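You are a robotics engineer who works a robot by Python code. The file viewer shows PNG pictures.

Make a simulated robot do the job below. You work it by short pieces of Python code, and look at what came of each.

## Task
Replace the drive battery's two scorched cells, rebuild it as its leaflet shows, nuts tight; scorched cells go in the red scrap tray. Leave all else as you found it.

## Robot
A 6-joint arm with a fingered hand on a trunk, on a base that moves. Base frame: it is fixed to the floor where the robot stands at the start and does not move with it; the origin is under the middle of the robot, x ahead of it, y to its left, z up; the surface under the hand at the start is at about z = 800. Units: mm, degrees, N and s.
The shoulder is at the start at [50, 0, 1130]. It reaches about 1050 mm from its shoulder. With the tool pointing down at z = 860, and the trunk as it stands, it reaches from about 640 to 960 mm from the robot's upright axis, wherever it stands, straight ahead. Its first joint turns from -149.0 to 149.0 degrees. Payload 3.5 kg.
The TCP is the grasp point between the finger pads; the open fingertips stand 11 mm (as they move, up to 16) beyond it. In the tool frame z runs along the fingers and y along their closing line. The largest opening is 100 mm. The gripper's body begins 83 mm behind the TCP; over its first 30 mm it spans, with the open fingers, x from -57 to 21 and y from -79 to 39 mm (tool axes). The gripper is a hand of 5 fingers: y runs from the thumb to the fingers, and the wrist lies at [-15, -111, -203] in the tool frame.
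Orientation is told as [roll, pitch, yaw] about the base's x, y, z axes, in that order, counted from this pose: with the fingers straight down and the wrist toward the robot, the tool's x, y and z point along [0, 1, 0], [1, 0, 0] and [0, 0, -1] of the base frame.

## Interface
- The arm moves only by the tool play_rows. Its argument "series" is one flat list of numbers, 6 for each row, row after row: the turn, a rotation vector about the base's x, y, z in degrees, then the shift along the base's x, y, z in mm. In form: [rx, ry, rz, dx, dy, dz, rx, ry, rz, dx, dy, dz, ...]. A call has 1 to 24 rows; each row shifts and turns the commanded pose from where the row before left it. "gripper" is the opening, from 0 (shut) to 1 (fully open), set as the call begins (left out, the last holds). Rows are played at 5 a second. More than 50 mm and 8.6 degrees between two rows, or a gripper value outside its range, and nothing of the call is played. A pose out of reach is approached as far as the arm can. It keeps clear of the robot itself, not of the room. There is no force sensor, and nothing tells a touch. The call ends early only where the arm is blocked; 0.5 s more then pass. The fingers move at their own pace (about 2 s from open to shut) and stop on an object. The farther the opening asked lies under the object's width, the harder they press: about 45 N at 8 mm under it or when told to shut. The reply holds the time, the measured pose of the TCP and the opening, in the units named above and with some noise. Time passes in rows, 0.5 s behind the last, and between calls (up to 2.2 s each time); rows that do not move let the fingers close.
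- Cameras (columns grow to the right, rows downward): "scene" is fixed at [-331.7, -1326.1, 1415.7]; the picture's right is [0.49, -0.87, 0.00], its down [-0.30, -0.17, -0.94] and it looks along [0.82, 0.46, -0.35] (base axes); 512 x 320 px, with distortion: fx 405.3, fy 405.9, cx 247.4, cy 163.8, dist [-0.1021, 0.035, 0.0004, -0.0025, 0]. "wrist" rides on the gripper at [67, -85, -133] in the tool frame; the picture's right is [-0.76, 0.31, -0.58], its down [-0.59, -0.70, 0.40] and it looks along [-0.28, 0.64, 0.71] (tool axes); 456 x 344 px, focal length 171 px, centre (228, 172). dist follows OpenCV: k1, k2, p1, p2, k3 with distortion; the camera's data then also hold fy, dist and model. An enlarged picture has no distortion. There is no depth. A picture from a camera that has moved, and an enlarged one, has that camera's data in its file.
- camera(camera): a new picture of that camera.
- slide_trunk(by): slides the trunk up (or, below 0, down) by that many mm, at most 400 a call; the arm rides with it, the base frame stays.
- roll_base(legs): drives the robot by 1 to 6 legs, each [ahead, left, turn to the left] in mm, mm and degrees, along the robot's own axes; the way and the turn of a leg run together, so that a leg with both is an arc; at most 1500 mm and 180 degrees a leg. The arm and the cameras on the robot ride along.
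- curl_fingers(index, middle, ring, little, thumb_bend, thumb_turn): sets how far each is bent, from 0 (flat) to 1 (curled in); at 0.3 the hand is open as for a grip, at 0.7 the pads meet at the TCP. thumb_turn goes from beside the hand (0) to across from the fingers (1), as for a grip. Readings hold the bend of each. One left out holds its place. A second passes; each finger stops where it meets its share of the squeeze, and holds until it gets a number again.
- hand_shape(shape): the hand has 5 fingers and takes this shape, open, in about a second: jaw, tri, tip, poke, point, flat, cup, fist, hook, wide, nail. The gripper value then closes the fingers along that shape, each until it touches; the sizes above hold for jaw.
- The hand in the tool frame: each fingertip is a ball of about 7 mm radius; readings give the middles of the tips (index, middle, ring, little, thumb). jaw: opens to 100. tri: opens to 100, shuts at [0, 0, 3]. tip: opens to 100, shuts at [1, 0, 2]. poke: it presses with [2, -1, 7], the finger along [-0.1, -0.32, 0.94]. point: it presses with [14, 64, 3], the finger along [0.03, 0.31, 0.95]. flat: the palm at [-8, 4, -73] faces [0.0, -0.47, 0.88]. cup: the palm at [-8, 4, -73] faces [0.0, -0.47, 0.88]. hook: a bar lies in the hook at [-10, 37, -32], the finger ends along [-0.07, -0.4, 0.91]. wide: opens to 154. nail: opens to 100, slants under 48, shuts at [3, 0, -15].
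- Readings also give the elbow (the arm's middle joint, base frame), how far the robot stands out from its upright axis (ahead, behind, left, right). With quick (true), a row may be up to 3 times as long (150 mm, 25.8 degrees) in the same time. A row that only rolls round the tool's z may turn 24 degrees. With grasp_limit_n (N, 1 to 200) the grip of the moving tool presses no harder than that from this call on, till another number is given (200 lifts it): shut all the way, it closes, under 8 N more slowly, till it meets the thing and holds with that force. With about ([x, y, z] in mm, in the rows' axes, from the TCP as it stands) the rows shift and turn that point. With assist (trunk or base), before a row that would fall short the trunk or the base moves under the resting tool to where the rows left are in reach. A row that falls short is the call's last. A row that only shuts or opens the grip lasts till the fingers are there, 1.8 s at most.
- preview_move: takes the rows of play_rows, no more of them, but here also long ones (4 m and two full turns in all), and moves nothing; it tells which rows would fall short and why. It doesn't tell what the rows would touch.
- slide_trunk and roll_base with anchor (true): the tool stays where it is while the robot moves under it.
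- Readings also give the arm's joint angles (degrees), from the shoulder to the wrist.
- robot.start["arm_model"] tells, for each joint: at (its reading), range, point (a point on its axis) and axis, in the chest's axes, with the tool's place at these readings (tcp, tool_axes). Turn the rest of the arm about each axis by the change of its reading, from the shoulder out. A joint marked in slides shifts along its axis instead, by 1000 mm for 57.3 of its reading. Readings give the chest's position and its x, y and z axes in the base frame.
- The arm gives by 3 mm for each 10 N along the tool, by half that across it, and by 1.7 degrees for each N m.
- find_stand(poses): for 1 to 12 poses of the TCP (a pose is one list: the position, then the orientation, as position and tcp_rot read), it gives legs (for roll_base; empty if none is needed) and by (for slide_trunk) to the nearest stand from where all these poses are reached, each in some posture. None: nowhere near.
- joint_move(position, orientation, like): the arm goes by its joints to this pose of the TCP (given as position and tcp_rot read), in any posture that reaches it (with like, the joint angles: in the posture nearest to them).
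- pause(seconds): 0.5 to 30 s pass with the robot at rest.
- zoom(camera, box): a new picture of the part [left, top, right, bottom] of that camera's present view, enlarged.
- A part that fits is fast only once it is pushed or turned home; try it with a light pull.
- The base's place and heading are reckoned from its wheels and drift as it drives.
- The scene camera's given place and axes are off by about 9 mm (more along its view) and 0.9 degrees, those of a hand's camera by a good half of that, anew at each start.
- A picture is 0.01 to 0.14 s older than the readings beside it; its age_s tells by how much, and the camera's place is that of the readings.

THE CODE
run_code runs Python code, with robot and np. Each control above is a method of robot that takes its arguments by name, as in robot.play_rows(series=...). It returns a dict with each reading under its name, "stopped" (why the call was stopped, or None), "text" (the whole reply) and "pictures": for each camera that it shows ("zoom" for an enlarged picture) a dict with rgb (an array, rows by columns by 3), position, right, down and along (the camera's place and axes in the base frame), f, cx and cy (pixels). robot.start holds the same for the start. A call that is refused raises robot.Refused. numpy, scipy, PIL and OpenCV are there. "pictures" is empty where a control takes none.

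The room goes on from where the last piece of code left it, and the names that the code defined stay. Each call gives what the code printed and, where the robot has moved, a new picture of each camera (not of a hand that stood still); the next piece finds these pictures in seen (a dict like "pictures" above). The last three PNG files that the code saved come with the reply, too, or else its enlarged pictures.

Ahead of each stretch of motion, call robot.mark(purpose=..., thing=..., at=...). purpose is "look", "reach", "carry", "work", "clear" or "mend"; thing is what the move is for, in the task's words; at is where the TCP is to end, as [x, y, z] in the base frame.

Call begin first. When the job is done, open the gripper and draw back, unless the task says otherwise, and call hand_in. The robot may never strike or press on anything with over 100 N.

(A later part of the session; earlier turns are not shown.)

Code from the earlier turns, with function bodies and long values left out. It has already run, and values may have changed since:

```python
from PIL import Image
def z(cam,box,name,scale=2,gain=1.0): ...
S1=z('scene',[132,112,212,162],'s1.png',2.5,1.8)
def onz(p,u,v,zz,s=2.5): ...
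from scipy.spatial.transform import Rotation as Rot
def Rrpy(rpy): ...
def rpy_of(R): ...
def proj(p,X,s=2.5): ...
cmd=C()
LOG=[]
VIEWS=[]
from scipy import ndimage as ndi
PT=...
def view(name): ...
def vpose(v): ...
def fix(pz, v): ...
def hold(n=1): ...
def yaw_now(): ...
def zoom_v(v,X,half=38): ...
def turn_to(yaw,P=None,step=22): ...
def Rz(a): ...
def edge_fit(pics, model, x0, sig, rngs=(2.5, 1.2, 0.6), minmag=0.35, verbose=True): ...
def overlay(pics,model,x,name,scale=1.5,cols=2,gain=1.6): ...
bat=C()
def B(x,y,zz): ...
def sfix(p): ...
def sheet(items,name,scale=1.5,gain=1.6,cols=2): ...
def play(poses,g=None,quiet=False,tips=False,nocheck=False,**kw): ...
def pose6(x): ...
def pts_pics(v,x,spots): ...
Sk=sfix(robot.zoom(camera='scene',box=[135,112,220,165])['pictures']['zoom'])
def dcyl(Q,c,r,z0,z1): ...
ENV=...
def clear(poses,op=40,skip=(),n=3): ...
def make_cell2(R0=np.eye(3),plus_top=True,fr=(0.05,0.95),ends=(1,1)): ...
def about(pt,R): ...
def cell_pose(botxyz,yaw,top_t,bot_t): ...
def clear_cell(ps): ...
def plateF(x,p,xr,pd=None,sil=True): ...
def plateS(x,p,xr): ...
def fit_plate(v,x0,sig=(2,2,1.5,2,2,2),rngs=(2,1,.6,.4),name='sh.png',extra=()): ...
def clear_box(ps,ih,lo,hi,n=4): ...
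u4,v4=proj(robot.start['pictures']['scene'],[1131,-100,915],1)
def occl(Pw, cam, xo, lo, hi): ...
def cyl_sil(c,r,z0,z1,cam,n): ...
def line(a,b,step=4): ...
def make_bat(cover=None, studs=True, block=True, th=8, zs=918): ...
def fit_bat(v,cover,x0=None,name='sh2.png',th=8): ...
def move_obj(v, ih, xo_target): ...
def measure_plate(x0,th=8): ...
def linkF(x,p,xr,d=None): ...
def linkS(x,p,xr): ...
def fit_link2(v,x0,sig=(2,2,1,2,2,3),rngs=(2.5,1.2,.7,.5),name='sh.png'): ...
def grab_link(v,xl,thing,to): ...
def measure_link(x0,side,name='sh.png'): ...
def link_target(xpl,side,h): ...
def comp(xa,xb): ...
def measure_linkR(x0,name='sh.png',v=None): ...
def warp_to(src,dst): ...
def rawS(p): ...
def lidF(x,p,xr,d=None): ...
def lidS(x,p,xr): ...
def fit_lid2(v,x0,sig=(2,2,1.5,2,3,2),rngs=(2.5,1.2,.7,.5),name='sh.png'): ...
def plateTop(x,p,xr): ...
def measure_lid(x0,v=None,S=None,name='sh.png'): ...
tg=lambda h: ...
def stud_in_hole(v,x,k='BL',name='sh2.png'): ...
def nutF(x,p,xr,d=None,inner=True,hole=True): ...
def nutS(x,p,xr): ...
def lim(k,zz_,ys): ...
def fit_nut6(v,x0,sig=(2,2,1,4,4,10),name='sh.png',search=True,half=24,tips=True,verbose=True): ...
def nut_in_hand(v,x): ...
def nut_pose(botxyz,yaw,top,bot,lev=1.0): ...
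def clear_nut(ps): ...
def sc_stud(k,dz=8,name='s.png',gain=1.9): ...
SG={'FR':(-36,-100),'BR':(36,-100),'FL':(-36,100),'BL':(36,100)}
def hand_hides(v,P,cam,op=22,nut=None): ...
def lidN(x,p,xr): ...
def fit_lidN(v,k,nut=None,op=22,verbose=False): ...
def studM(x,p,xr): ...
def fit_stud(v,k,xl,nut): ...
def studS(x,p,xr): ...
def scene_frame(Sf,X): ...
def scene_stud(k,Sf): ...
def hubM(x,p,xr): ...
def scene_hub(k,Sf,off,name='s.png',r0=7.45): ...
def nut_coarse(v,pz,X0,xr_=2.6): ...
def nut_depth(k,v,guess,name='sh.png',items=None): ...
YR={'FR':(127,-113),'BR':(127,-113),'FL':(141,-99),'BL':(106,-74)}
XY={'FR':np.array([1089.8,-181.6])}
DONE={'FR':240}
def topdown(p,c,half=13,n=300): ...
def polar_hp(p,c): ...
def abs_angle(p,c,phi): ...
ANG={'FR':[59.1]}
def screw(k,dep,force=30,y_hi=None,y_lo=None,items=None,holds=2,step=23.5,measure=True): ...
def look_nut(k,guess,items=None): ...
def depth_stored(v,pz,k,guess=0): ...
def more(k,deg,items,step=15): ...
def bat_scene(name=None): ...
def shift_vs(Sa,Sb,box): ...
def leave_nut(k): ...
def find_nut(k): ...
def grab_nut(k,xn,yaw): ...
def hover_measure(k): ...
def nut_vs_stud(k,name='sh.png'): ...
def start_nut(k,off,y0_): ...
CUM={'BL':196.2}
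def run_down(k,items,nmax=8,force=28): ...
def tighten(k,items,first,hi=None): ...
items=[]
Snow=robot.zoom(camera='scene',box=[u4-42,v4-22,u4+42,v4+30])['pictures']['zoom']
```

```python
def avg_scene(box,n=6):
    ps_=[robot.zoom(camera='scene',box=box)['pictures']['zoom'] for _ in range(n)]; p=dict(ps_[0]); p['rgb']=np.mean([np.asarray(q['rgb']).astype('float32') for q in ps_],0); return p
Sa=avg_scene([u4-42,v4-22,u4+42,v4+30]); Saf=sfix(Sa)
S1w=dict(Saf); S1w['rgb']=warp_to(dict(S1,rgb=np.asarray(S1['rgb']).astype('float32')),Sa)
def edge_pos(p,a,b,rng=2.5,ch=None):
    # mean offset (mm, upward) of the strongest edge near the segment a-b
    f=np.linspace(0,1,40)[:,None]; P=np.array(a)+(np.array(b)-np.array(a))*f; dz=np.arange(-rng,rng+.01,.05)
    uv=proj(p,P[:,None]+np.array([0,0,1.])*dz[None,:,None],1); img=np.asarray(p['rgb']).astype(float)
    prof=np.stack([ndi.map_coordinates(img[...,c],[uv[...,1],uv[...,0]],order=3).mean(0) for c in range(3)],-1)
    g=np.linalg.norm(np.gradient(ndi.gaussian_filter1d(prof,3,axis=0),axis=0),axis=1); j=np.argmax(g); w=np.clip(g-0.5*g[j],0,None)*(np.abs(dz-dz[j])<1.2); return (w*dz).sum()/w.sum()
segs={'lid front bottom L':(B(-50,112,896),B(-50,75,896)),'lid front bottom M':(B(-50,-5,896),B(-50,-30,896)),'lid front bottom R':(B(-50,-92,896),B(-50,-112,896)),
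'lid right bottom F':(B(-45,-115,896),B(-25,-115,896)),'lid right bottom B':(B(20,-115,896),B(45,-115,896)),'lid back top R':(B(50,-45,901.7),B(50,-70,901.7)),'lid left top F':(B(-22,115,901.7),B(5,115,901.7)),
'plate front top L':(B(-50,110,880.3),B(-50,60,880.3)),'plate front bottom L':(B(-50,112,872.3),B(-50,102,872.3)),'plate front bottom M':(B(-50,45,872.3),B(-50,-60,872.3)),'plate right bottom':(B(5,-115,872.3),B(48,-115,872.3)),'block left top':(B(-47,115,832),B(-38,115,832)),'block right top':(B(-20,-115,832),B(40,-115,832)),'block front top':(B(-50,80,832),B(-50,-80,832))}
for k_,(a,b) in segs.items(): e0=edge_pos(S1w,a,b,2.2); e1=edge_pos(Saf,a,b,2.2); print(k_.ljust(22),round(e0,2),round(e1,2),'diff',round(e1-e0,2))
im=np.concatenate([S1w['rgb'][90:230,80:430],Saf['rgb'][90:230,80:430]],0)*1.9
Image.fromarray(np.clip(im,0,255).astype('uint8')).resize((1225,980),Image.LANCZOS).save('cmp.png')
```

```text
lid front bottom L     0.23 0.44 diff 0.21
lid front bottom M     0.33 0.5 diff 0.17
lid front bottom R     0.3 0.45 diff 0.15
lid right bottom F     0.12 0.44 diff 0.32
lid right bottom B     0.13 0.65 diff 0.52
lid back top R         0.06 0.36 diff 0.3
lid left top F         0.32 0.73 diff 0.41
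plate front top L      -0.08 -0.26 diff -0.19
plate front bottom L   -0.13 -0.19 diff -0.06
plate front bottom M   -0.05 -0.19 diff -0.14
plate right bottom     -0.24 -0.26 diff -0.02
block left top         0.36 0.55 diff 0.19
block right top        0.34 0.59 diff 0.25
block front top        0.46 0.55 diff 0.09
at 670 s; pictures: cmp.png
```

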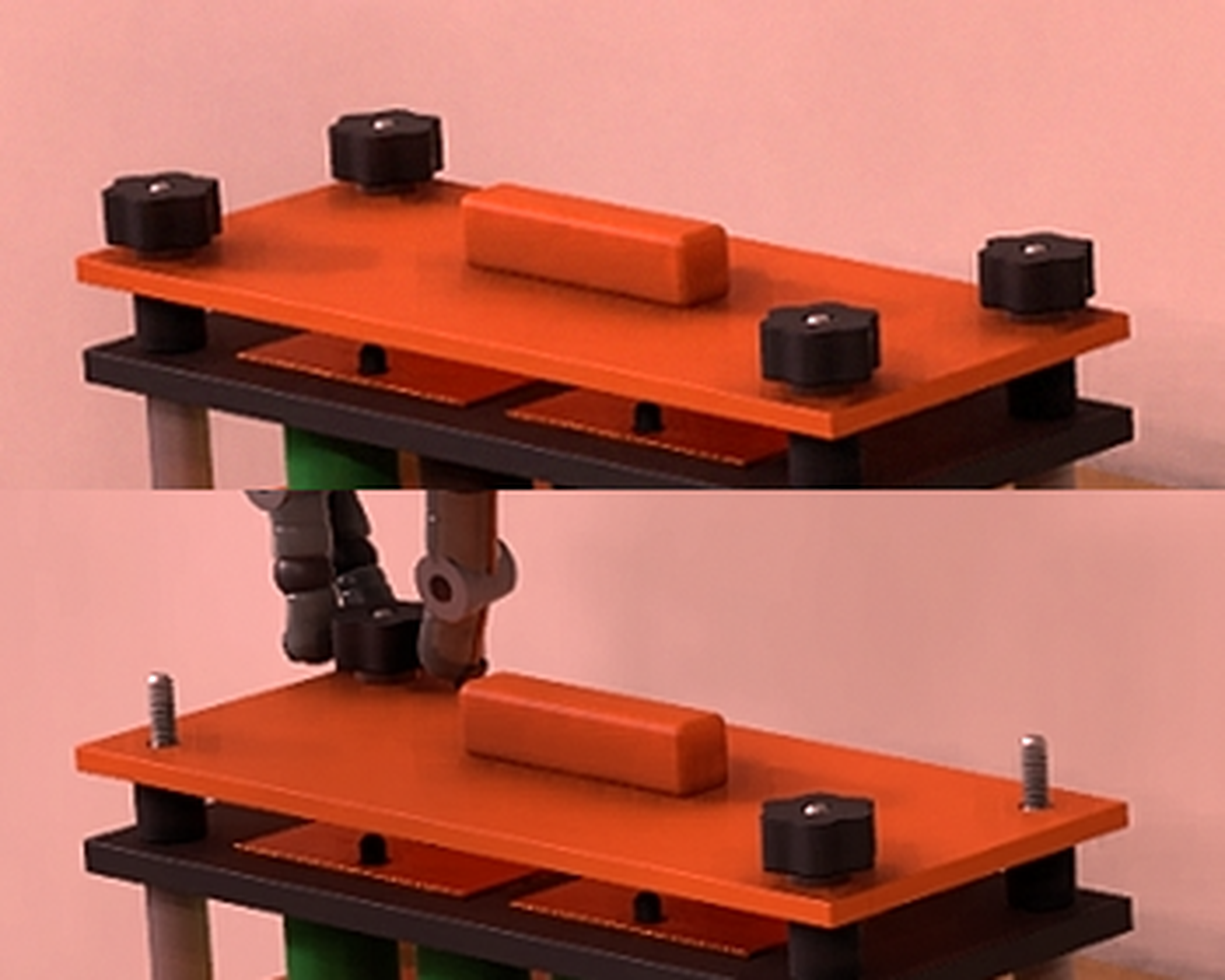

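```python
for i,(P,R,r_) in enumerate(LOG):
    if (r_['time_s']>572 and r_['time_s']<601) or r_['time_s']>648 or i in (8,9,29,47):
        e=Rot.from_matrix(Rrpy(r_['tcp_rot'])@R.T).as_rotvec(degrees=True)
        print(i,r_['time_s'],round(P[2],1),round(rpy_of(R)[2],1),'err',(np.array(r_['position'])-P).round(1),e.round(1),'op',r_['opening'],r_['bend'],[r_['fingertips'][j] for j in (0,1,4)])
v=view('BLnow'); v['load']=1
pz=zoom_v(v,PT['BL']-[0,0,6],half=30); Image.fromarray(np.clip(np.asarray(pz['rgb'])*2.2,0,255).astype('uint8')).resize((912,688),Image.LANCZOS).save('sh.png')
Sf=sc_stud('BL',-6)
```

```text
8 23.2 914.0 -105.6 err [-0.4  2.1  0.7] [0.1 0.1 0. ] op 17.2 [0.64, 0.64, 0.96, 0.99, 0.64, 1.0] [[9.0, 14.9, 3.9], [-7.5, 15.7, 3.3], [-1.0, -16.9, 1.7]]
9 25.9 916.5 74.4 err [ 0.9  1.1 -1.3] [0. 0. 0.] op 15.2 [0.64, 0.64, 1.0, 1.0, 0.62, 1.0] [[10.1, 14.8, 3.7], [-8.3, 14.9, 2.8], [1.5, -15.6, 3.0]]
29 94.1 912.5 125.0 err [0.7 0.1 3.5] [-0.  -0.1  0.1] op 11.7 [0.64, 0.66, 1.0, 1.0, 0.61, 1.0] [[8.5, 13.9, 4.2], [-10.7, 12.4, 3.3], [2.1, -15.7, 2.0]]
47 156.6 912.5 106.0 err [-1.7 -2.   2.5] [-0.2 -0.2  0. ] op 11.9 [0.65, 0.64, 1.0, 1.0, 0.63, 1.0] [[10.1, 13.5, 2.8], [-11.2, 15.9, 3.7], [2.6, -13.7, 1.6]]
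208 573.2 915.1 -113.0 err [-0.9  2.  -1.7] [-0.  -0.3  0.2] op 14.6 [0.65, 0.69, 1.0, 1.0, 0.62, 1.0] [[10.3, 15.2, 3.2], [-13.3, 9.6, 2.0], [0.8, -15.3, 2.0]]
209 577.3 914.5 127.0 err [-1.4  0.7 -0.7] [ 0.  -0.4  0. ] op 38.3 [0.56, 0.56, 0.93, 0.96, 0.55, 1.0] [[9.5, 24.8, 3.7], [-8.9, 25.3, 3.2], [0.1, -25.9, 3.0]]
210 581.3 914.5 -113.0 err [ 0.6  0.5 -0.7] [-0.3 -0.1 -0.3] op 5.4 [0.68, 0.64, 1.0, 1.0, 0.61, 1.0] [[13.6, 8.4, 1.9], [-8.0, 14.9, 4.2], [0.0, -16.8, 1.9]]
211 585.4 913.7 127.0 err [-0.1  0.1 -0.8] [-0.  -0.3 -0.1] op 35.3 [0.56, 0.56, 0.93, 0.96, 0.56, 1.0] [[9.1, 24.2, 3.9], [-9.6, 24.9, 3.6], [0.1, -26.3, 2.5]]
212 588.1 913.7 7.0 err [-0.4 -0.2 -1. ] [ 0.1  0.  -0.4] op 11.2 [0.64, 0.65, 1.0, 1.0, 0.65, 1.0] [[8.8, 14.5, 3.4], [-10.0, 13.2, 2.4], [0.3, -15.2, 0.7]]
213 589.1 913.7 -38.0 err [ 0.   0.2 -0.8] [-0.3 -0.1 -0.5] op 11.1 [0.64, 0.65, 1.0, 1.0, 0.65, 1.0] [[8.8, 14.5, 3.4], [-10.0, 13.2, 2.4], [0.3, -15.2, 0.7]]
214 590.1 913.7 -63.0 err [-0.1  0.2 -1. ] [ 0.  -0.3 -0.4] op 11.1 [0.64, 0.65, 1.0, 1.0, 0.65, 1.0] [[8.8, 14.5, 3.4], [-10.3, 13.0, 2.6], [0.3, -15.2, 0.7]]
215 591.1 913.7 -88.0 err [ 0.1  0.  -1. ] [-0.2 -0.4 -0.1] op 11.4 [0.65, 0.66, 1.0, 1.0, 0.65, 1.0] [[8.9, 12.9, 3.9], [-10.3, 13.0, 2.6], [0.3, -15.2, 0.7]]
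216 592.0 913.7 -113.0 err [ 0.4  0.  -0.9] [-0.4  0.1  0.1] op 11.4 [0.65, 0.65, 1.0, 1.0, 0.65, 1.0] [[10.1, 12.8, 3.7], [-10.3, 13.8, 2.2], [-0.9, -16.0, 1.3]]
217 592.8 913.7 -127.0 err [1.1 0.  0.3] [-0.6 -0.1  0.1] op 11.1 [0.67, 0.65, 1.0, 1.0, 0.65, 1.0] [[9.7, 11.9, 2.9], [-10.3, 13.8, 2.2], [-6.8, -15.9, 2.1]]
218 593.5 913.7 -135.0 err [ 0.5 -0.8 -1.1] [-0.6 -0.1  0.1] op 7.6 [0.67, 0.65, 1.0, 1.0, 0.65, 1.0] [[9.5, 11.1, 2.6], [-8.9, 14.2, 2.9], [-6.8, -15.9, 2.1]]
219 596.8 913.3 -2.0 err [-1.6 -5.2 -0.1] [-0.6  0.2 -0.7] op 35.7 [0.56, 0.56, 0.93, 0.96, 0.55, 1.0] [[9.2, 24.9, 3.9], [-11.6, 23.5, 3.3], [-0.3, -25.9, 3.2]]
220 598.9 913.3 -32.0 err [-0.8 -3.   2.3] [-0.3  0.2  0.1] op 3.6 [0.61, 0.61, 0.93, 0.96, 0.68, 1.0] [[10.0, 16.1, 4.2], [-8.1, 14.0, 8.4], [-6.7, -16.6, 4.9]]
221 599.9 913.3 -47.0 err [-2.8 -4.2 -1.2] [-0.3  0.3 -0. ] op 0.1 [0.65, 0.65, 0.98, 1.0, 0.68, 1.0] [[10.1, 12.7, 2.3], [-9.4, 11.3, 5.4], [-12.5, -11.9, 2.9]]
239 649.4 915.2 -85.0 err [-2.9  1.3 -1. ] [0.2 0.  0.3] op 15.7 [0.65, 0.68, 1.0, 1.0, 0.64, 1.0] [[12.9, 15.2, 3.1], [-11.8, 10.9, 1.8], [0.5, -15.9, 2.5]]
240 653.1 914.7 115.0 err [-1.4 -1.5  0.1] [ 0.  -0.1  0.1] op 36.6 [0.56, 0.56, 0.94, 0.96, 0.55, 1.0] [[9.4, 24.7, 4.0], [-8.9, 25.0, 3.6], [-0.6, -25.6, 2.9]]
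241 656.7 914.7 -85.0 err [ 0.2  1.  -1.1] [-0.1 -0.4  0.2] op 15.5 [0.66, 0.65, 1.0, 1.0, 0.62, 1.0] [[12.4, 11.3, 2.5], [-11.2, 14.0, 3.1], [-0.6, -14.4, 2.1]]
242 660.5 914.2 115.0 err [-0.9 -1.2 -0.1] [ 0.  -0.1  0.3] op 36.1 [0.56, 0.55, 0.94, 0.96, 0.56, 1.0] [[9.4, 25.1, 4.2], [-8.1, 24.9, 3.7], [1.2, -26.1, 2.3]]
243 664.0 914.2 -85.0 err [-1.   0.9 -0.2] [ 0.  -0.1  0.4] op 10.2 [0.64, 0.65, 0.96, 0.98, 0.69, 1.0] [[8.8, 14.9, 3.6], [-9.1, 14.5, 2.9], [-6.6, -10.7, 3.1]]
244 667.7 913.5 115.0 err [-0.8  0.   0.9] [-0.  -0.1  0.2] op 35.7 [0.55, 0.55, 0.94, 0.96, 0.55, 1.0] [[9.3, 25.3, 4.2], [-8.9, 24.9, 4.0], [-0.1, -26.6, 2.8]]
245 669.8 913.5 75.0 err [-1.1 -1.2  1.8] [-0.4 -0.1  0.2] op 13.2 [0.6, 0.61, 0.93, 0.96, 0.66, 1.0] [[8.5, 17.3, 3.6], [-7.5, 19.3, 4.5], [-6.3, -17.3, 4.4]]
at 670 s; pictures: sh.png, s.png
```

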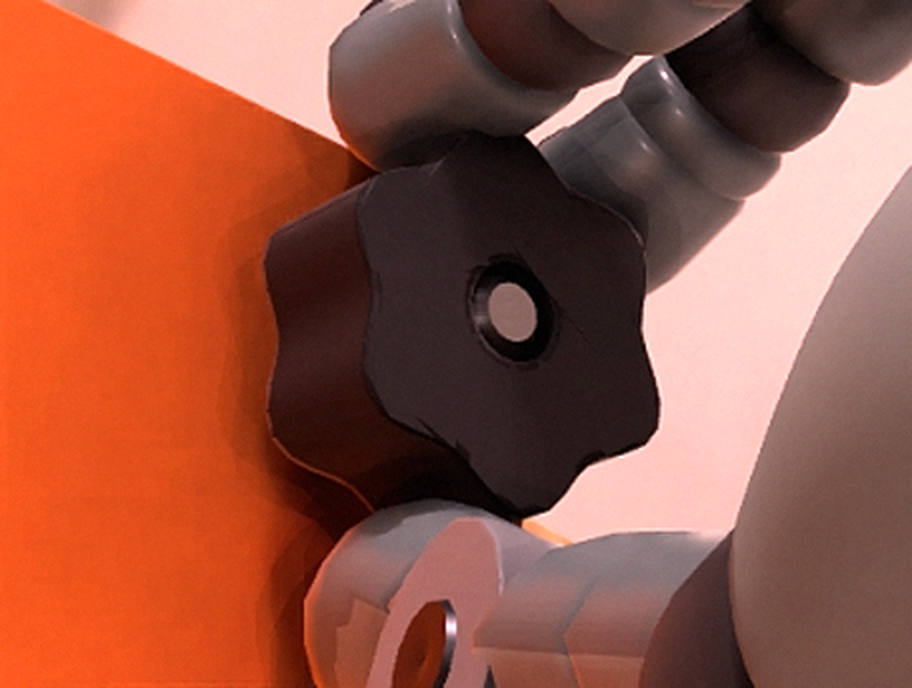

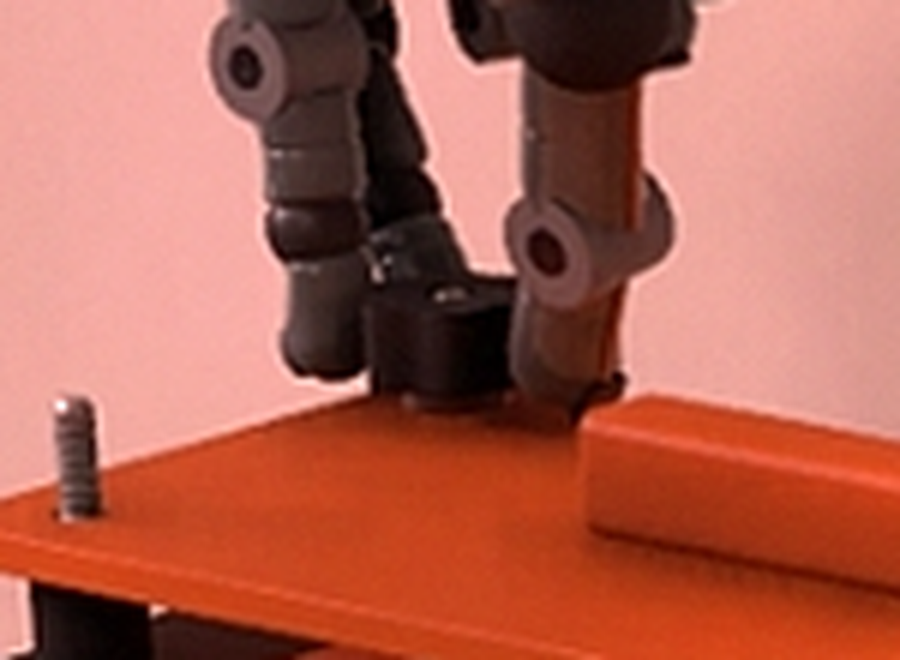

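```python
def screw(k,dep,force=30,y_hi=None,y_lo=None,items=None,holds=2,step=23.5,measure=True):
    hi,lo=YR[k]; hi=hi if y_hi is None else y_hi; lo=lo if y_lo is None else y_lo
    P=np.r_[XY[k],max(918+dep-3.0,916.3)]
    play(hold(1)+turn_to(hi,P,step=23.5),g=0.36,quiet=True)
    play(hold(holds)+turn_to(lo,None,step=step),g=0,grasp_limit_n=force,quiet=True)
    DONE[k]+=hi-lo; r=cmd.r
    print('  tips',[r['fingertips'][i] for i in(0,1,4)],'ring',r['bend'][2],'err',(np.array(r['position'])-cmd.P).round(1),'yaw',r['tcp_rot'][2],'hand turned',hi-lo)
    return look_nut(k,max(dep-(hi-lo)/360,-0.2),items) if measure else None
def tighten(k,items,first,hi=None):
    hi=YR[k][0] if hi is None else hi
    d,tn=screw(k,-0.1,force=200,y_hi=hi,y_lo=hi-first,items=items,step=20,holds=3); CUM[k]+=tn; lag=first-tn; print('  total',round(CUM[k]),'lag',round(lag))
    while lag<22 and yaw_now()-10>=YR[k][1]-6:
        st=min(25 if lag<8 else 12,yaw_now()-(YR[k][1]-6)); d,tn=more(k,st,items,step=12.5); CUM[k]+=tn; lag+=st-tn; print('  total',round(CUM[k]),'lag',round(lag))
    return lag
robot.mark(purpose='work',thing='back left nut, tightened',at=[1174,14.2,916.3])
items=[]; lag=tighten('BL',items,40,hi=112)
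sheet([it for i,it in enumerate(items) if i%3==0][-8:],'sh.png',scale=0.65,gain=2.2,cols=4)
```

```text
tips [[11.2, 10.5, 2.7], [-10.1, 13.2, 4.0], [3.7, -15.2, 2.7]] ring 1.0 err [-0.8 -0.4 -1.2] yaw 72.2 hand turned 40
BL top over tip -0.12 (side 0.1 score 1.14 ) phi 46.8 centre [1172.9    13.96  917.93] coarse 0.232
  angle 286.8 [0.19 0.06 0.02 0.08 1.   0.  ] nut turned 54.4
  total 1396 lag -14
  tips [[11.2, 10.5, 2.7], [-10.1, 13.2, 4.0], [3.7, -15.2, 2.7]] err [-0.6  0.  -1.1] yaw 47.1 cmd 47.0 hand turned 25
BL top over tip -0.24 (side 0 score 0.97 ) phi 22.9 centre [1173.42   13.56  917.93] coarse 0.234
  angle 262.9 [ 0.35  0.28  0.19 -0.    1.    0.13] nut turned 23.9
  total 1420 lag -13
  tips [[11.2, 10.5, 2.7], [-10.1, 13.2, 4.0], [1.7, -15.8, 2.0]] err [-0.6  1.  -1.3] yaw 22.1 cmd 22.0 hand turned 25
BL top over tip -0.36 (side 0.1 score 0.92 ) phi 58.9 centre [1173.16   14.39  917.93] coarse 0.245
  angle 238.9 [ 0.32 -0.31  0.34  1.   -0.46  0.57] nut turned 24.0
  total 1444 lag -12
  tips [[10.1, 8.9, 2.6], [-8.3, 15.9, 5.2], [-4.9, -16.0, 2.3]] err [ 0.5  2.8 -1.3] yaw -2.8 cmd -3.0 hand turned 25
BL top over tip -0.32 (side 0 score 0.95 ) phi 49.1 centre [1173.81   13.46  917.93] coarse 0.241
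  angle 229.1 [0.08 0.23 0.18 1.   0.14 0.57] nut turned 9.7
  total 1454 lag 3
  tips [[9.1, 7.7, 1.8], [-8.3, 15.9, 5.2], [-4.9, -16.0, 2.3]] err [ 0.1  3.8 -1.6] yaw -27.8 cmd -28.0 hand turned 25
BL top over tip -0.44 (side 0 score 0.95 ) phi 27.6 centre [1172.57   14.39  917.93] coarse 0.214
  angle 207.6 [0.24 0.06 0.29 1.   0.01 0.28] nut turned 21.5
  total 1475 lag 6
  tips [[9.8, 9.1, 3.1], [-8.9, 15.1, 3.1], [-1.8, -17.2, 2.3]] err [ 2.2  1.9 -1.9] yaw -52.7 cmd -53.0 hand turned 25
BL top over tip -0.6 (side 0 score 1.01 ) phi 58.8 centre [1173.79   14.4   917.93] coarse 0.221
  angle 178.8 [ 0.14  0.09  1.   -0.14  0.11  0.04] nut turned 28.8
  total 1504 lag 3
  tips [[9.8, 9.1, 3.1], [-8.9, 15.1, 3.1], [-1.8, -17.2, 2.3]] err [ 2.6  1.4 -0.7] yaw -77.5 cmd -78.0 hand turned 25
BL top over tip -0.8 (side 0.2 score 0.98 ) phi 33.4 centre [1173.18   14.34  917.93] coarse 0.196
  angle 153.4 [ 0.28  0.05  1.   -0.3   0.56  0.09] nut turned 25.4
  total 1530 lag 2
  tips [[9.8, 9.1, 3.1], [-8.9, 15.1, 3.1], [-1.8, -17.2, 2.3]] err [ 3.9 -0.1 -1. ] yaw -90.5 cmd -91.0 hand turned 12.999999999999986
BL top over tip -0.68 (side 0 score 0.82 ) phi 20.3 centre [1173.76   14.22  917.93] coarse 0.216
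  angle 140.3 [ 0.19  0.06  1.   -0.12  0.09  0.02] nut turned 13.1
  total 1543 lag 2
at 680 s; pictures: scene, wrist, sh.png
```

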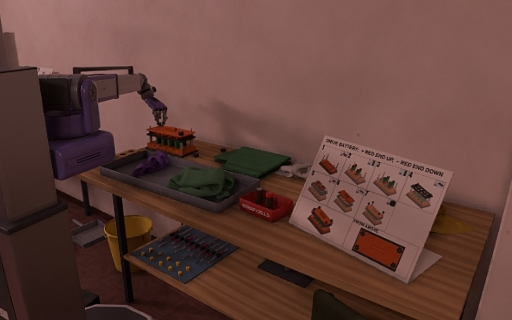

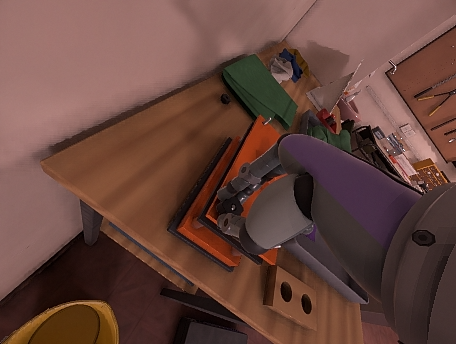

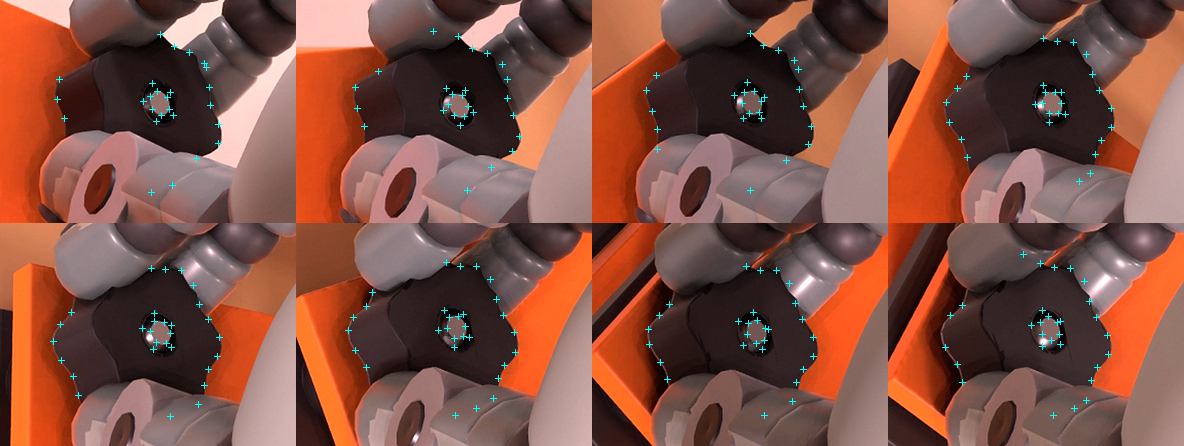

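```python
play(hold(1)+turn_to(32,None,step=23.5),g=0.36,tips=True)
items=[]; d,tn=look_nut('BL',-0.5,items); CUM['BL']+=tn
v=VIEWS[-1]
for _ in range(2): depth_stored(v,zoom_v(v,PT['BL'],half=38),'BL',-0.3)
depth_stored(v,zoom_v(v,PT['BL'],half=22),'BL',-0.3)
sheet(items,'sh.png',scale=0.9,gain=1.6,cols=3)
Sf=sc_stud('BL',-6)
```

```text
t 683.2 cmd [1174.    14.2  916.3] [ 0.  0. 32.] | err [-1.   0.2 -1.2] [-0.22 -0.02 -0.1 ] open 38.9 stop None q [-17.2, 82.9, 0.0, 10.9, 11.8, -47.5, -20.1] chest z 1203.3
  tips [[8.6, 25.3, 4.6], [-9.3, 24.5, 3.7], [-23.4, -16.5, -40.4], [-32.9, -16.7, -48.8], [0.1, -26.8, 1.6]] bend [0.55, 0.56, 0.93, 0.96, 0.54, 1.0]
BL top over tip -0.32 (side 0.1 score 0.9 ) phi 20.0 centre [1173.19   14.04  917.63] coarse 0.376
  angle 140.0 [-0.1   0.01  1.   -0.12 -0.18  0.26] nut turned 0.3
BLt BL top over tip -0.3 side 0.02 r 2.0 sc 8.3 angle 140.2 [ 0.17 -0.07  1.   -0.23 -0.09  0.12]
BLt BL top over tip -0.3 side 0.02 r 2.0 sc 8.2 angle 140.2 [ 0.15 -0.05  1.   -0.33  0.03  0.08]
BLt BL top over tip -0.37 side 0.06 r 1.95 sc 8.6 angle 140.0 [-0.05 -0.11  1.   -0.03 -0.04  0.25]
at 683 s; pictures: scene, wrist, sh.png, s.png
```

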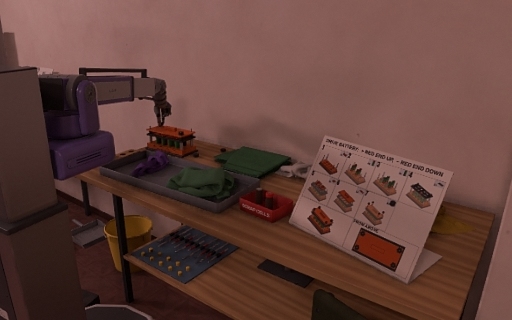

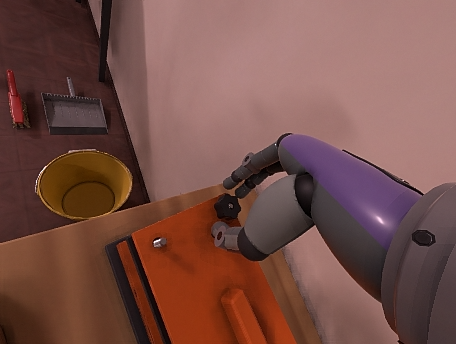

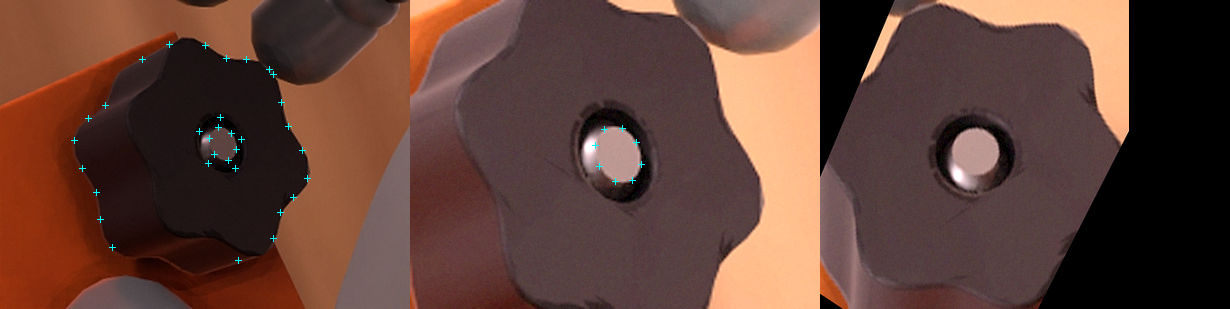

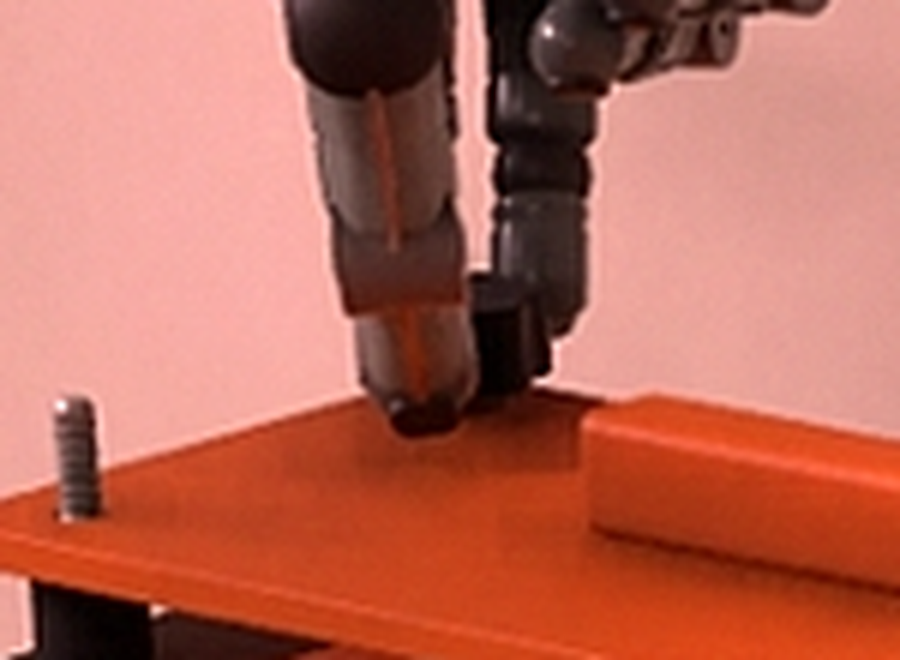

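```python
k='BL'; items=[]
play(hold(3)+[(cmd.P.copy(),Rz(-10)@cmd.R),(cmd.P.copy(),Rz(-20)@cmd.R)],g=0,grasp_limit_n=200,tips=True)
d,tn=look_nut(k,-0.4,items); CUM[k]+=tn; lag=20-tn; print('  total',round(CUM[k]),'lag',round(lag))
while lag<22 and yaw_now()-10>=-88:
    st=min(20 if lag<8 else 12,yaw_now()+88); d,tn=more(k,st,items,step=10); CUM[k]+=tn; lag+=st-tn; print('  total',round(CUM[k]),'lag',round(lag))
sheet([it for i,it in enumerate(items) if i%3==0][-8:],'sh.png',scale=0.65,gain=2.2,cols=4)
```

```text
t 685.8 cmd [1174.    14.2  916.3] [ 0.  0. 12.] | err [-1.6  3.2 -1. ] [0.29 0.06 0.3 ] open 12.5 stop None q [-20.4, 82.8, 0.0, 10.5, -6.2, -46.1, 10.9] chest z 1202.2
  tips [[9.2, 10.1, 2.9], [-9.1, 15.5, 3.8], [-23.1, -20.4, -53.3], [-31.7, -17.2, -62.4], [-8.4, -16.2, 1.3]] bend [0.68, 0.63, 1.0, 1.0, 0.65, 1.0]
BL top over tip -0.6 (side 0 score 0.93 ) phi 19.2 centre [1172.52   13.95  917.73] coarse 0.287
  angle 139.2 [-0.18  0.07  1.   -0.06 -0.19  0.38] nut turned 0.8
  total 1544 lag 19
  tips [[9.9, 10.7, 2.4], [-10.5, 15.2, 3.3], [-7.8, -15.8, 1.2]] err [0.  1.6 0.1] yaw 0.5 cmd -0.0 hand turned 12
BL top over tip -0.64 (side 0 score 0.91 ) phi 11.5 centre [1174.03   13.92  917.93] coarse 0.327
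  angle 131.5 [-0.1   0.05  1.    0.01 -0.18  0.24] nut turned 7.7
  total 1551 lag 24
at 687 s; pictures: scene, wrist, sh.png
```

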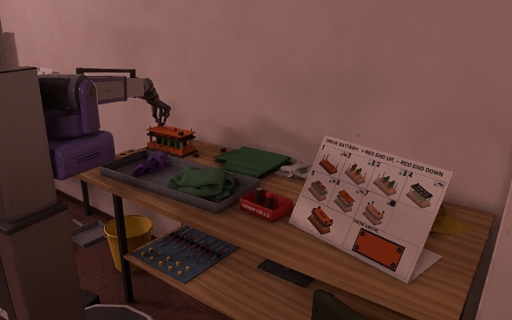

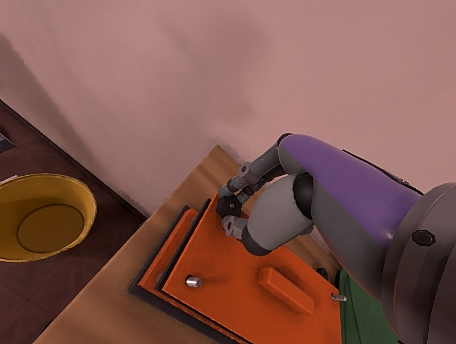

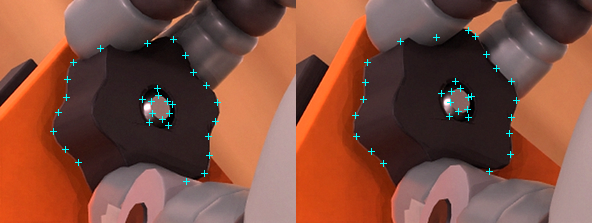

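```python
items=[]
for i in range(3):
    d,tn=more(k,15,items,step=7.5); CUM[k]+=tn; lag+=15-tn; print('  total',round(CUM[k]),'lag',round(lag))
    if tn<4: break
sheet([it for i,it in enumerate(items) if i%3==0][-8:],'sh.png',scale=0.8,gain=2.2,cols=4)
Snow=bat_scene(); Sn=sfix(Snow)
print('left corner',shift_vs(Sk,Sn,(90,225,150,262)),'right corner',shift_vs(Sk,Sn,(380,215,430,262)))
```

```text
tips [[10.7, 11.5, 2.5], [-10.6, 14.2, 4.0], [-5.5, -16.0, 0.5]] err [0.2 2.  0.1] yaw -14.3 cmd -15.0 hand turned 15
BL top over tip -0.8 (side 0 score 0.88 ) phi 53.3 centre [1174.01   14.38  917.93] coarse 0.28
  angle 113.3 [ 0.05  1.    0.04 -0.25  0.08 -0.02] nut turned 18.2
  total 1570 lag 20
  tips [[7.2, 4.4, 1.1], [-10.0, 6.5, 0.9], [15.0, 5.7, -8.9]] err [ 2.5  1.2 -0.2] yaw -29.6 cmd -30.0 hand turned 15
BL top over tip -0.8 (side -0.1 score 0.17 ) phi 58.0 centre [1175.78   11.72  917.93] coarse 0.112
  angle 298.0 [-0.51 -0.36 -0.02 -0.65  1.    0.2 ] nut turned 175.3
  total 1745 lag -140
  tips [[6.3, -3.0, -2.0], [-9.6, -6.3, -2.4], [17.4, 21.1, -15.1]] err [ 2.7 -7.1  2.1] yaw -44.9 cmd -45.0 hand turned 15
BL top over tip 1.04 (side 0.3 score 0.07 ) phi 36.5 centre [1174.92   11.7   917.93] coarse 0.101
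  angle 156.5 [ 0.68  0.88  1.   -0.4  -0.61 -0.4 ] nut turned 141.5
  total 1886 lag -266
left corner [-12.31   3.33] right corner [-6.71 -1.37]
at 690 s; pictures: scene, wrist, sh.png
```

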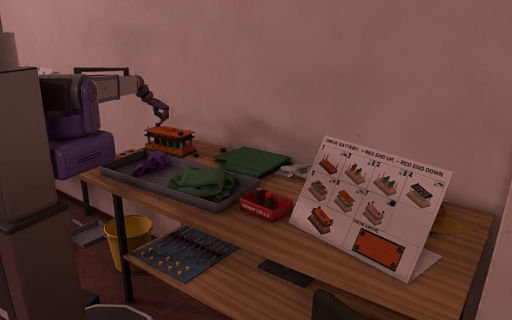

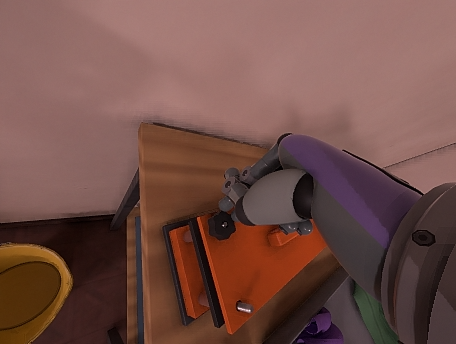

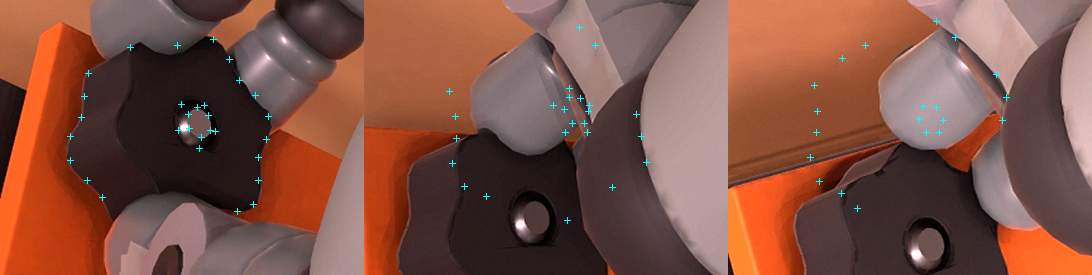

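```python
print(cmd.r['text'])
v=view('slip'); v['load']=1
pz=zoom_v(v,PT['BL']+[-10,5,-5],half=55); Image.fromarray(np.clip(np.asarray(pz['rgb'])*2.0,0,255).astype('uint8')).resize((912,688),Image.LANCZOS).save('sh.png')
S=z('scene',[u4-46,v4-22,u4+38,v4+30],'s.png',scale=2,gain=1.8)
P_,R_=vpose(v); best=None
b0=nut_coarse(v,pz,PT['BL']+[-14,8,-0.3],xr_=12); print(b0, 'in tool',R_.T@(b0[1]-P_))
```

```text
time_s: 689.6
position: [1176.7, 7.1, 918.4]
tcp_rot: [0.3, -0.2, -44.9]
opening: 1.3
shape: tri
bend: [0.75, 0.77, 1.0, 1.0, 0.87, 0.94]
fingertips: [[6.3, -3.0, -2.0], [-9.6, -6.3, -2.4], [-23.2, -19.3, -56.2], [-31.7, -17.2, -62.4], [17.4, 21.1, -15.1]]
joint angles: [-27.6, 83.5, 0.0, 13.6, -36.8, -74.0, 80.0]
elbow: [993.7, 30.6, 1133.0]
joints allow a turn about the tool's z of: [50.0, -160.0]
trunk travel left (down, up): [-700.0, 10.0]
robot x, y, heading: [396.2, -254.6, -0.1]
stands out: [816.0, 347.0, 401.0, 318.0]
chest position: [402.0, -253.3, 1202.6]
chest axes: [[1.0, -0.0016, -0.0014], [0.0016, 1.0, -0.0002], [0.0014, 0.0002, 1.0]]
(np.float64(0.34276733975305956), array([1159.86,   18.87,  917.83]), 48) in tool [ -2.29 -19.34   0.76]
at 690 s; pictures: sh.png, s.png
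```

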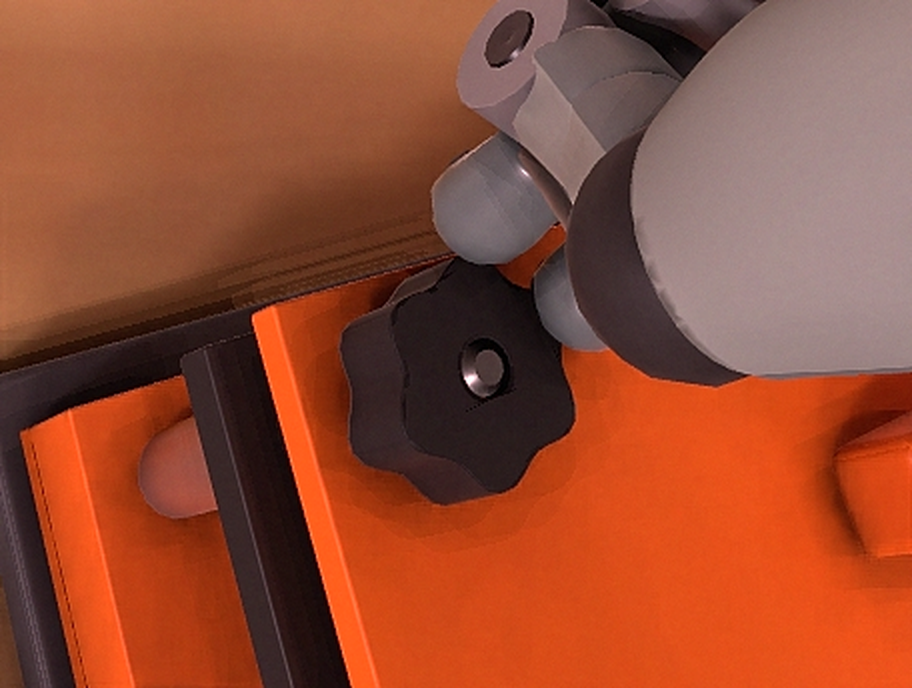

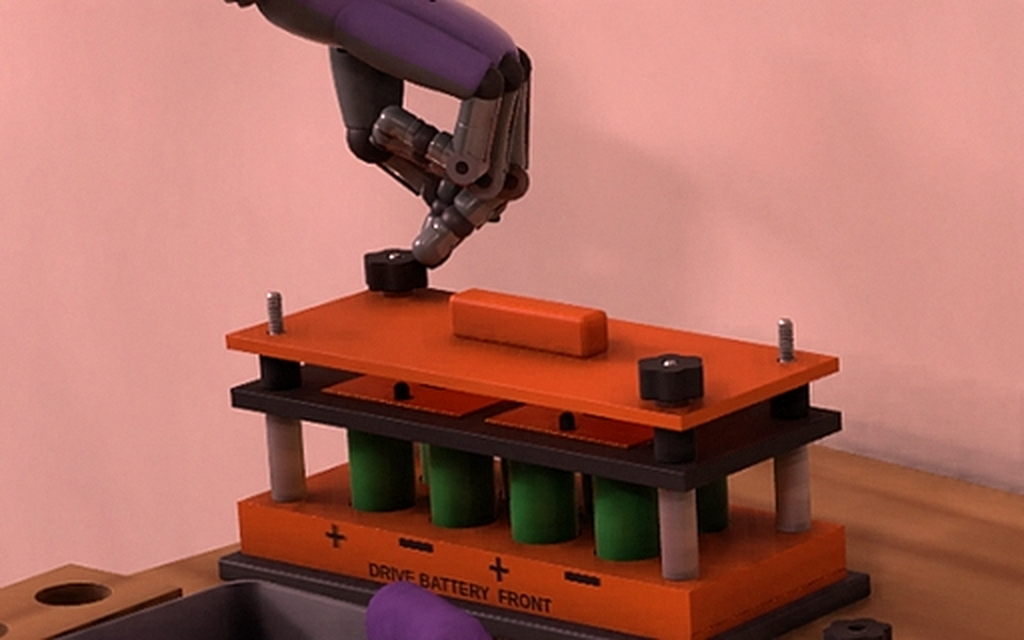

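```python
robot.mark(purpose='mend',thing='back left nut: free the slipped fingers',at=(cmd.P+[4,-4,34]).tolist())
P0=cmd.P.copy()
play([(P0+[2,-4,5],cmd.R),(P0+[4,-5,16],cmd.R),(P0+[4,-5,26],cmd.R)],grasp_limit_n=10,tips=True)
play([(P0+[3,-5,30],cmd.R)]+[(P0+[2,-5,34],cmd.R)]*3,g=0.40,tips=True)
v=view('after_slip')
pz=zoom_v(v,np.array([1159.9,18.9,914]),half=26); b0=nut_coarse(v,pz,np.array([1159.9,18.9,917.7]),xr_=4); print(b0)
pf=fix(v['pic'],v)
Image.fromarray(np.clip(np.asarray(v['pic']['rgb'])*1.6,0,255).astype('uint8')).resize((1140,860),Image.LANCZOS).save('w.png')
```

```text
t 690.7 cmd [1178.     9.2  942.3] [  0.   0. -45.] | err [ 0.  -0.7 -0.6] [-0.07  0.21  0.2 ] open 0.2 stop None q [-27.3, 85.5, 0.0, 13.7, -36.1, -75.8, 78.0] chest z 1203.1
  tips [[6.8, -4.5, -2.5], [-10.3, -4.8, -1.2], [-22.0, -20.6, -56.3], [-30.7, -16.7, -62.5], [18.1, 17.9, -11.5]] bend [0.75, 0.75, 1.0, 1.0, 0.87, 0.93]
t 692.0 cmd [1176.     9.2  950.3] [  0.   0. -45.] | err [-1.   1.  -1.7] [-0.07  0.21  0.2 ] open 39.8 stop None q [-27.4, 86.1, 0.0, 13.6, -36.1, -76.4, 77.8] chest z 1203.1
  tips [[8.2, 27.2, 4.1], [-7.4, 27.7, 3.6], [-23.0, -17.0, -40.5], [-33.2, -15.5, -48.5], [0.1, -27.9, 2.5]] bend [0.54, 0.54, 0.94, 0.96, 0.53, 1.0]
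(np.float64(0.23703914615354335), array([1159.9,   21.3,  917.7]), 48)
at 692 s; pictures: scene, wrist, w.png
```

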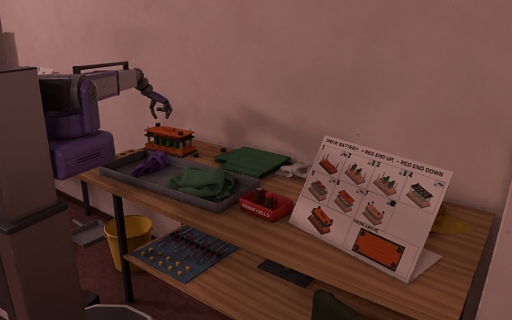

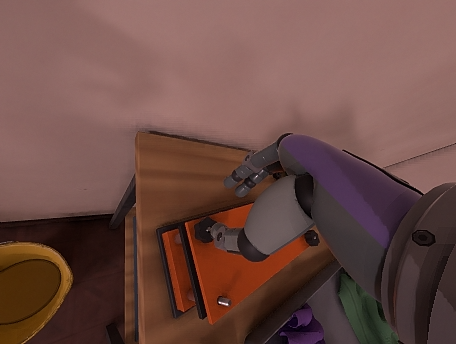

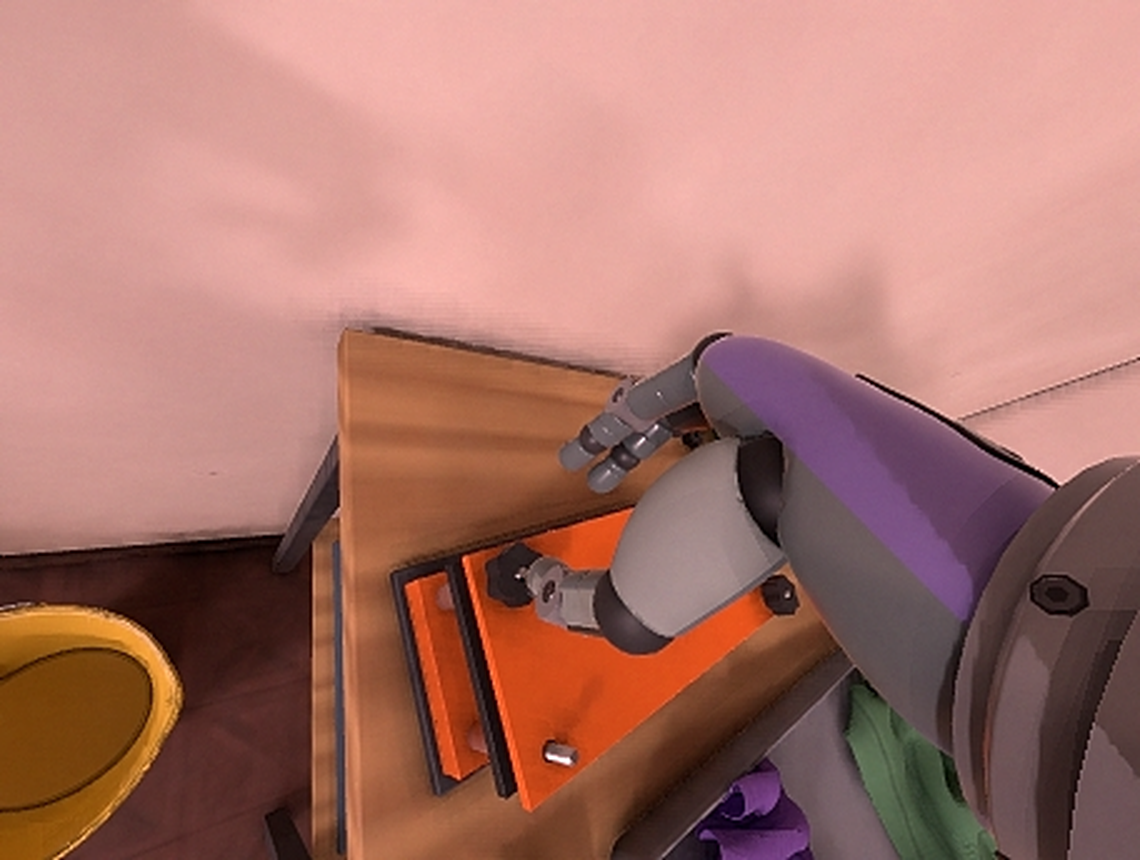

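```python
fl=onz(pf,571,758,918.0); fr=onz(pf,787,593,918.0); print(fl,fr)
yaw_new=np.degrees(np.arctan2((fl-fr)[1],(fl-fr)[0]))-90; cen=(fl+fr)/2+Rz(yaw_new)@[36,0,0]; print(cen,yaw_new)
OLDBAT=(bat.c.copy(),bat.yaw,{k:x.copy() for k,x in PT.items()})
LIDX=np.r_[cen[:2],901.6,0,0,yaw_new]
def m_(x,p,xr):
    P,T=lidN(x,p,xr); Pr,_=lidN(xr,p,xr); kk=~hand_hides(v,Pr,p['position'],42); return P[kk],T[kk]
x,_=edge_fit([pf],m_,LIDX,[4,4,.5,.2,.2,3],rngs=(6,3))
pics=pts_pics(v,x,(([-42,105,0],28),([42,108,0],28),([0,115,0],30),([-50,40,0],40),([-45,-70,0],34),([50,60,0],30)))
xl,_=edge_fit(pics,m_,x,[2,2,1,.25,.25,1],rngs=(2.5,1.2,.6,.4),minmag=0.25); LIDX=np.r_[xl[:2],901.6,0,0,xl[5]]
xfl,pzf=fit_stud(v,'FL',xl,None)
overlay(pics[:5]+[pzf],lambda _,p,__:(np.r_[m_(xl,p,xl)[0],studM(xfl,p,xfl)[0]],None),None,'sh.png',scale=0.85,cols=3,gain=1.8)
R,t=pose6(xl); Xfr=t+R@np.r_[SG['FR'],16.0]; pzr=zoom_v(v,Xfr-[0,0,4],half=22); b1=nut_coarse(v,pzr,Xfr,xr_=3)
xfr,_=edge_fit([pzr],nutF,np.r_[b1[1],0,0,b1[2]],(1,1,.03,.15,.15,5),rngs=(1.5,.8,.5),minmag=0.2)
overlay([pzr],nutF,xfr,'sh2.png',scale=1.3,gain=2.5)
yw2=np.degrees(np.arctan2((xfl-xfr[:3])[1],(xfl-xfr[:3])[0]))-90; print('FL',xfl,'FR',xfr[:3],'dist',np.linalg.norm((xfl-xfr[:3])[:2]),'yaw',yw2)
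```

```text
[1088.29   22.43  918.  ] [1088.31 -176.51  918.  ]
[1124.3   -77.04  918.  ] 0.004497613310718407
n 179 inl 145 x [1124.29  -79.21  901.05   -0.33    0.1    -0.2 ] sd [0.07 0.07 0.21 0.13 0.13 0.05]
n 225 inl 220 x [1124.46  -79.18  901.07   -0.05   -0.06   -0.14] sd [0.06 0.06 0.23 0.13 0.15 0.05]
stud [1087.48   20.4   917.24] circle [1087.63   22.67  917.24] 4.2 in lid frame [-1.2  -0.52 16.31]
n 119 inl 110 x [1087.47 -178.22  917.12   -0.1     0.1    39.45] sd [0.05 0.08 0.03 0.14 0.14 0.56]
FL [1087.48   20.4   917.24] FR [1087.47 -178.22  917.12] dist 198.61910717523858 yaw -0.0013624437576567061
at 692 s; pictures: sh.png, sh2.png
```

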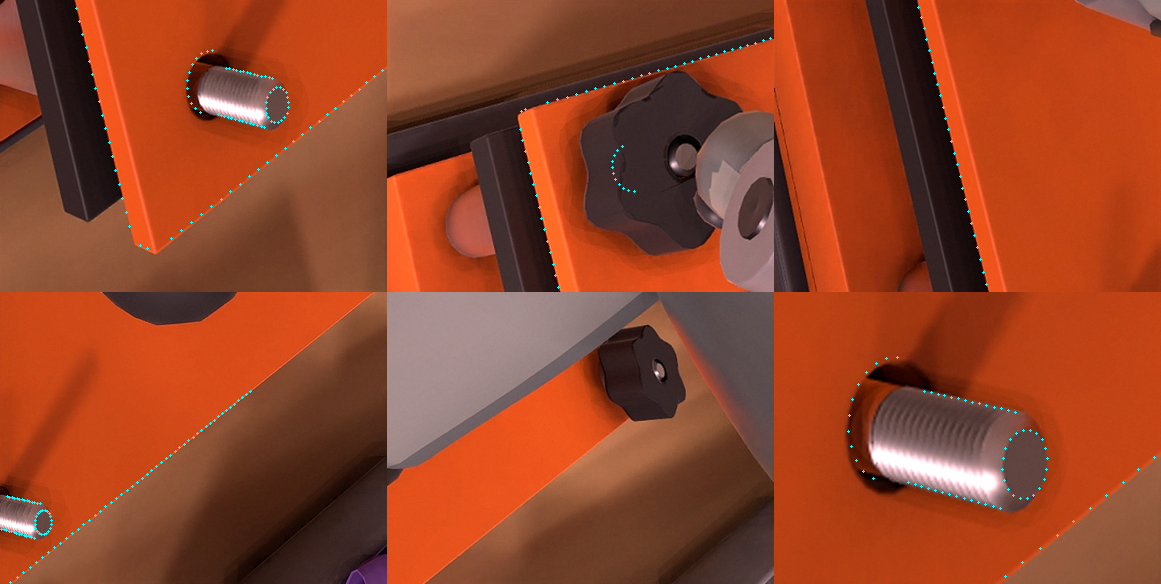

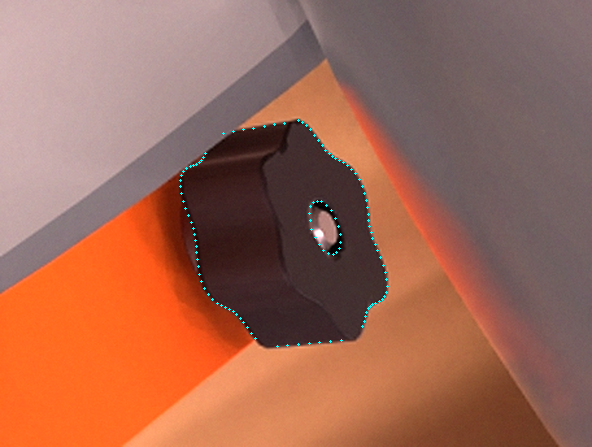

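```python
bat.c=np.array([1123.6,-79.2,918.]); bat.yaw=-0.02
for k_,(sx,sy) in SG.items(): PT[k_]=B(sx,sy,918.0)
PT.pop('lFR',None); print(PT)
for k_ in SG: ENV['stud'+k_]=(lambda c:(lambda Q:dcyl(Q,c,3,830,918)))(PT[k_][:2].copy())
ENV['nutFR']=(lambda c:(lambda Q:dcyl(Q,c,13.4,902,918)))(PT['FR'][:2].copy()); ENV['nutBL']=(lambda c:(lambda Q:dcyl(Q,c,13.4,902,918)))(PT['BL'][:2].copy())
it=[]; ANG['BL']=[113.3+3.5]; 
dpt,phi,c=nut_depth('BL',v,-0.4,name='sh.png',items=it); print(abs_angle(it[1][0],c,phi))
depth_stored(v,zoom_v(v,PT['BL'],half=24),'BL',-0.5)
Image.fromarray(np.clip(topdown(it[1][0],c,n=400)*1.6,0,255).astype('uint8')).save('td.png')
```

```text
{'FR': array([1087.57, -179.19,  918.  ]), 'BR': array([1159.57, -179.21,  918.  ]), 'FL': array([1087.63,   20.81,  918.  ]), 'BL': array([1159.63,   20.79,  918.  ])}
BL top over tip -0.8 (side 0.1 score 0.62 ) phi 48.5 centre [1159.93   20.93  917.6 ] coarse 0.252
(np.float64(108.54891889161854), array([ 0.12,  1.  ,  0.41, -0.18, -0.04, -0.14]))
after_slip BL top over tip 0.41 side 0.16 r 2.25 sc 6.3 angle 108.5 [ 0.26  1.    0.55 -0.17  0.02 -0.08]
at 692 s; pictures: sh.png, td.png
```

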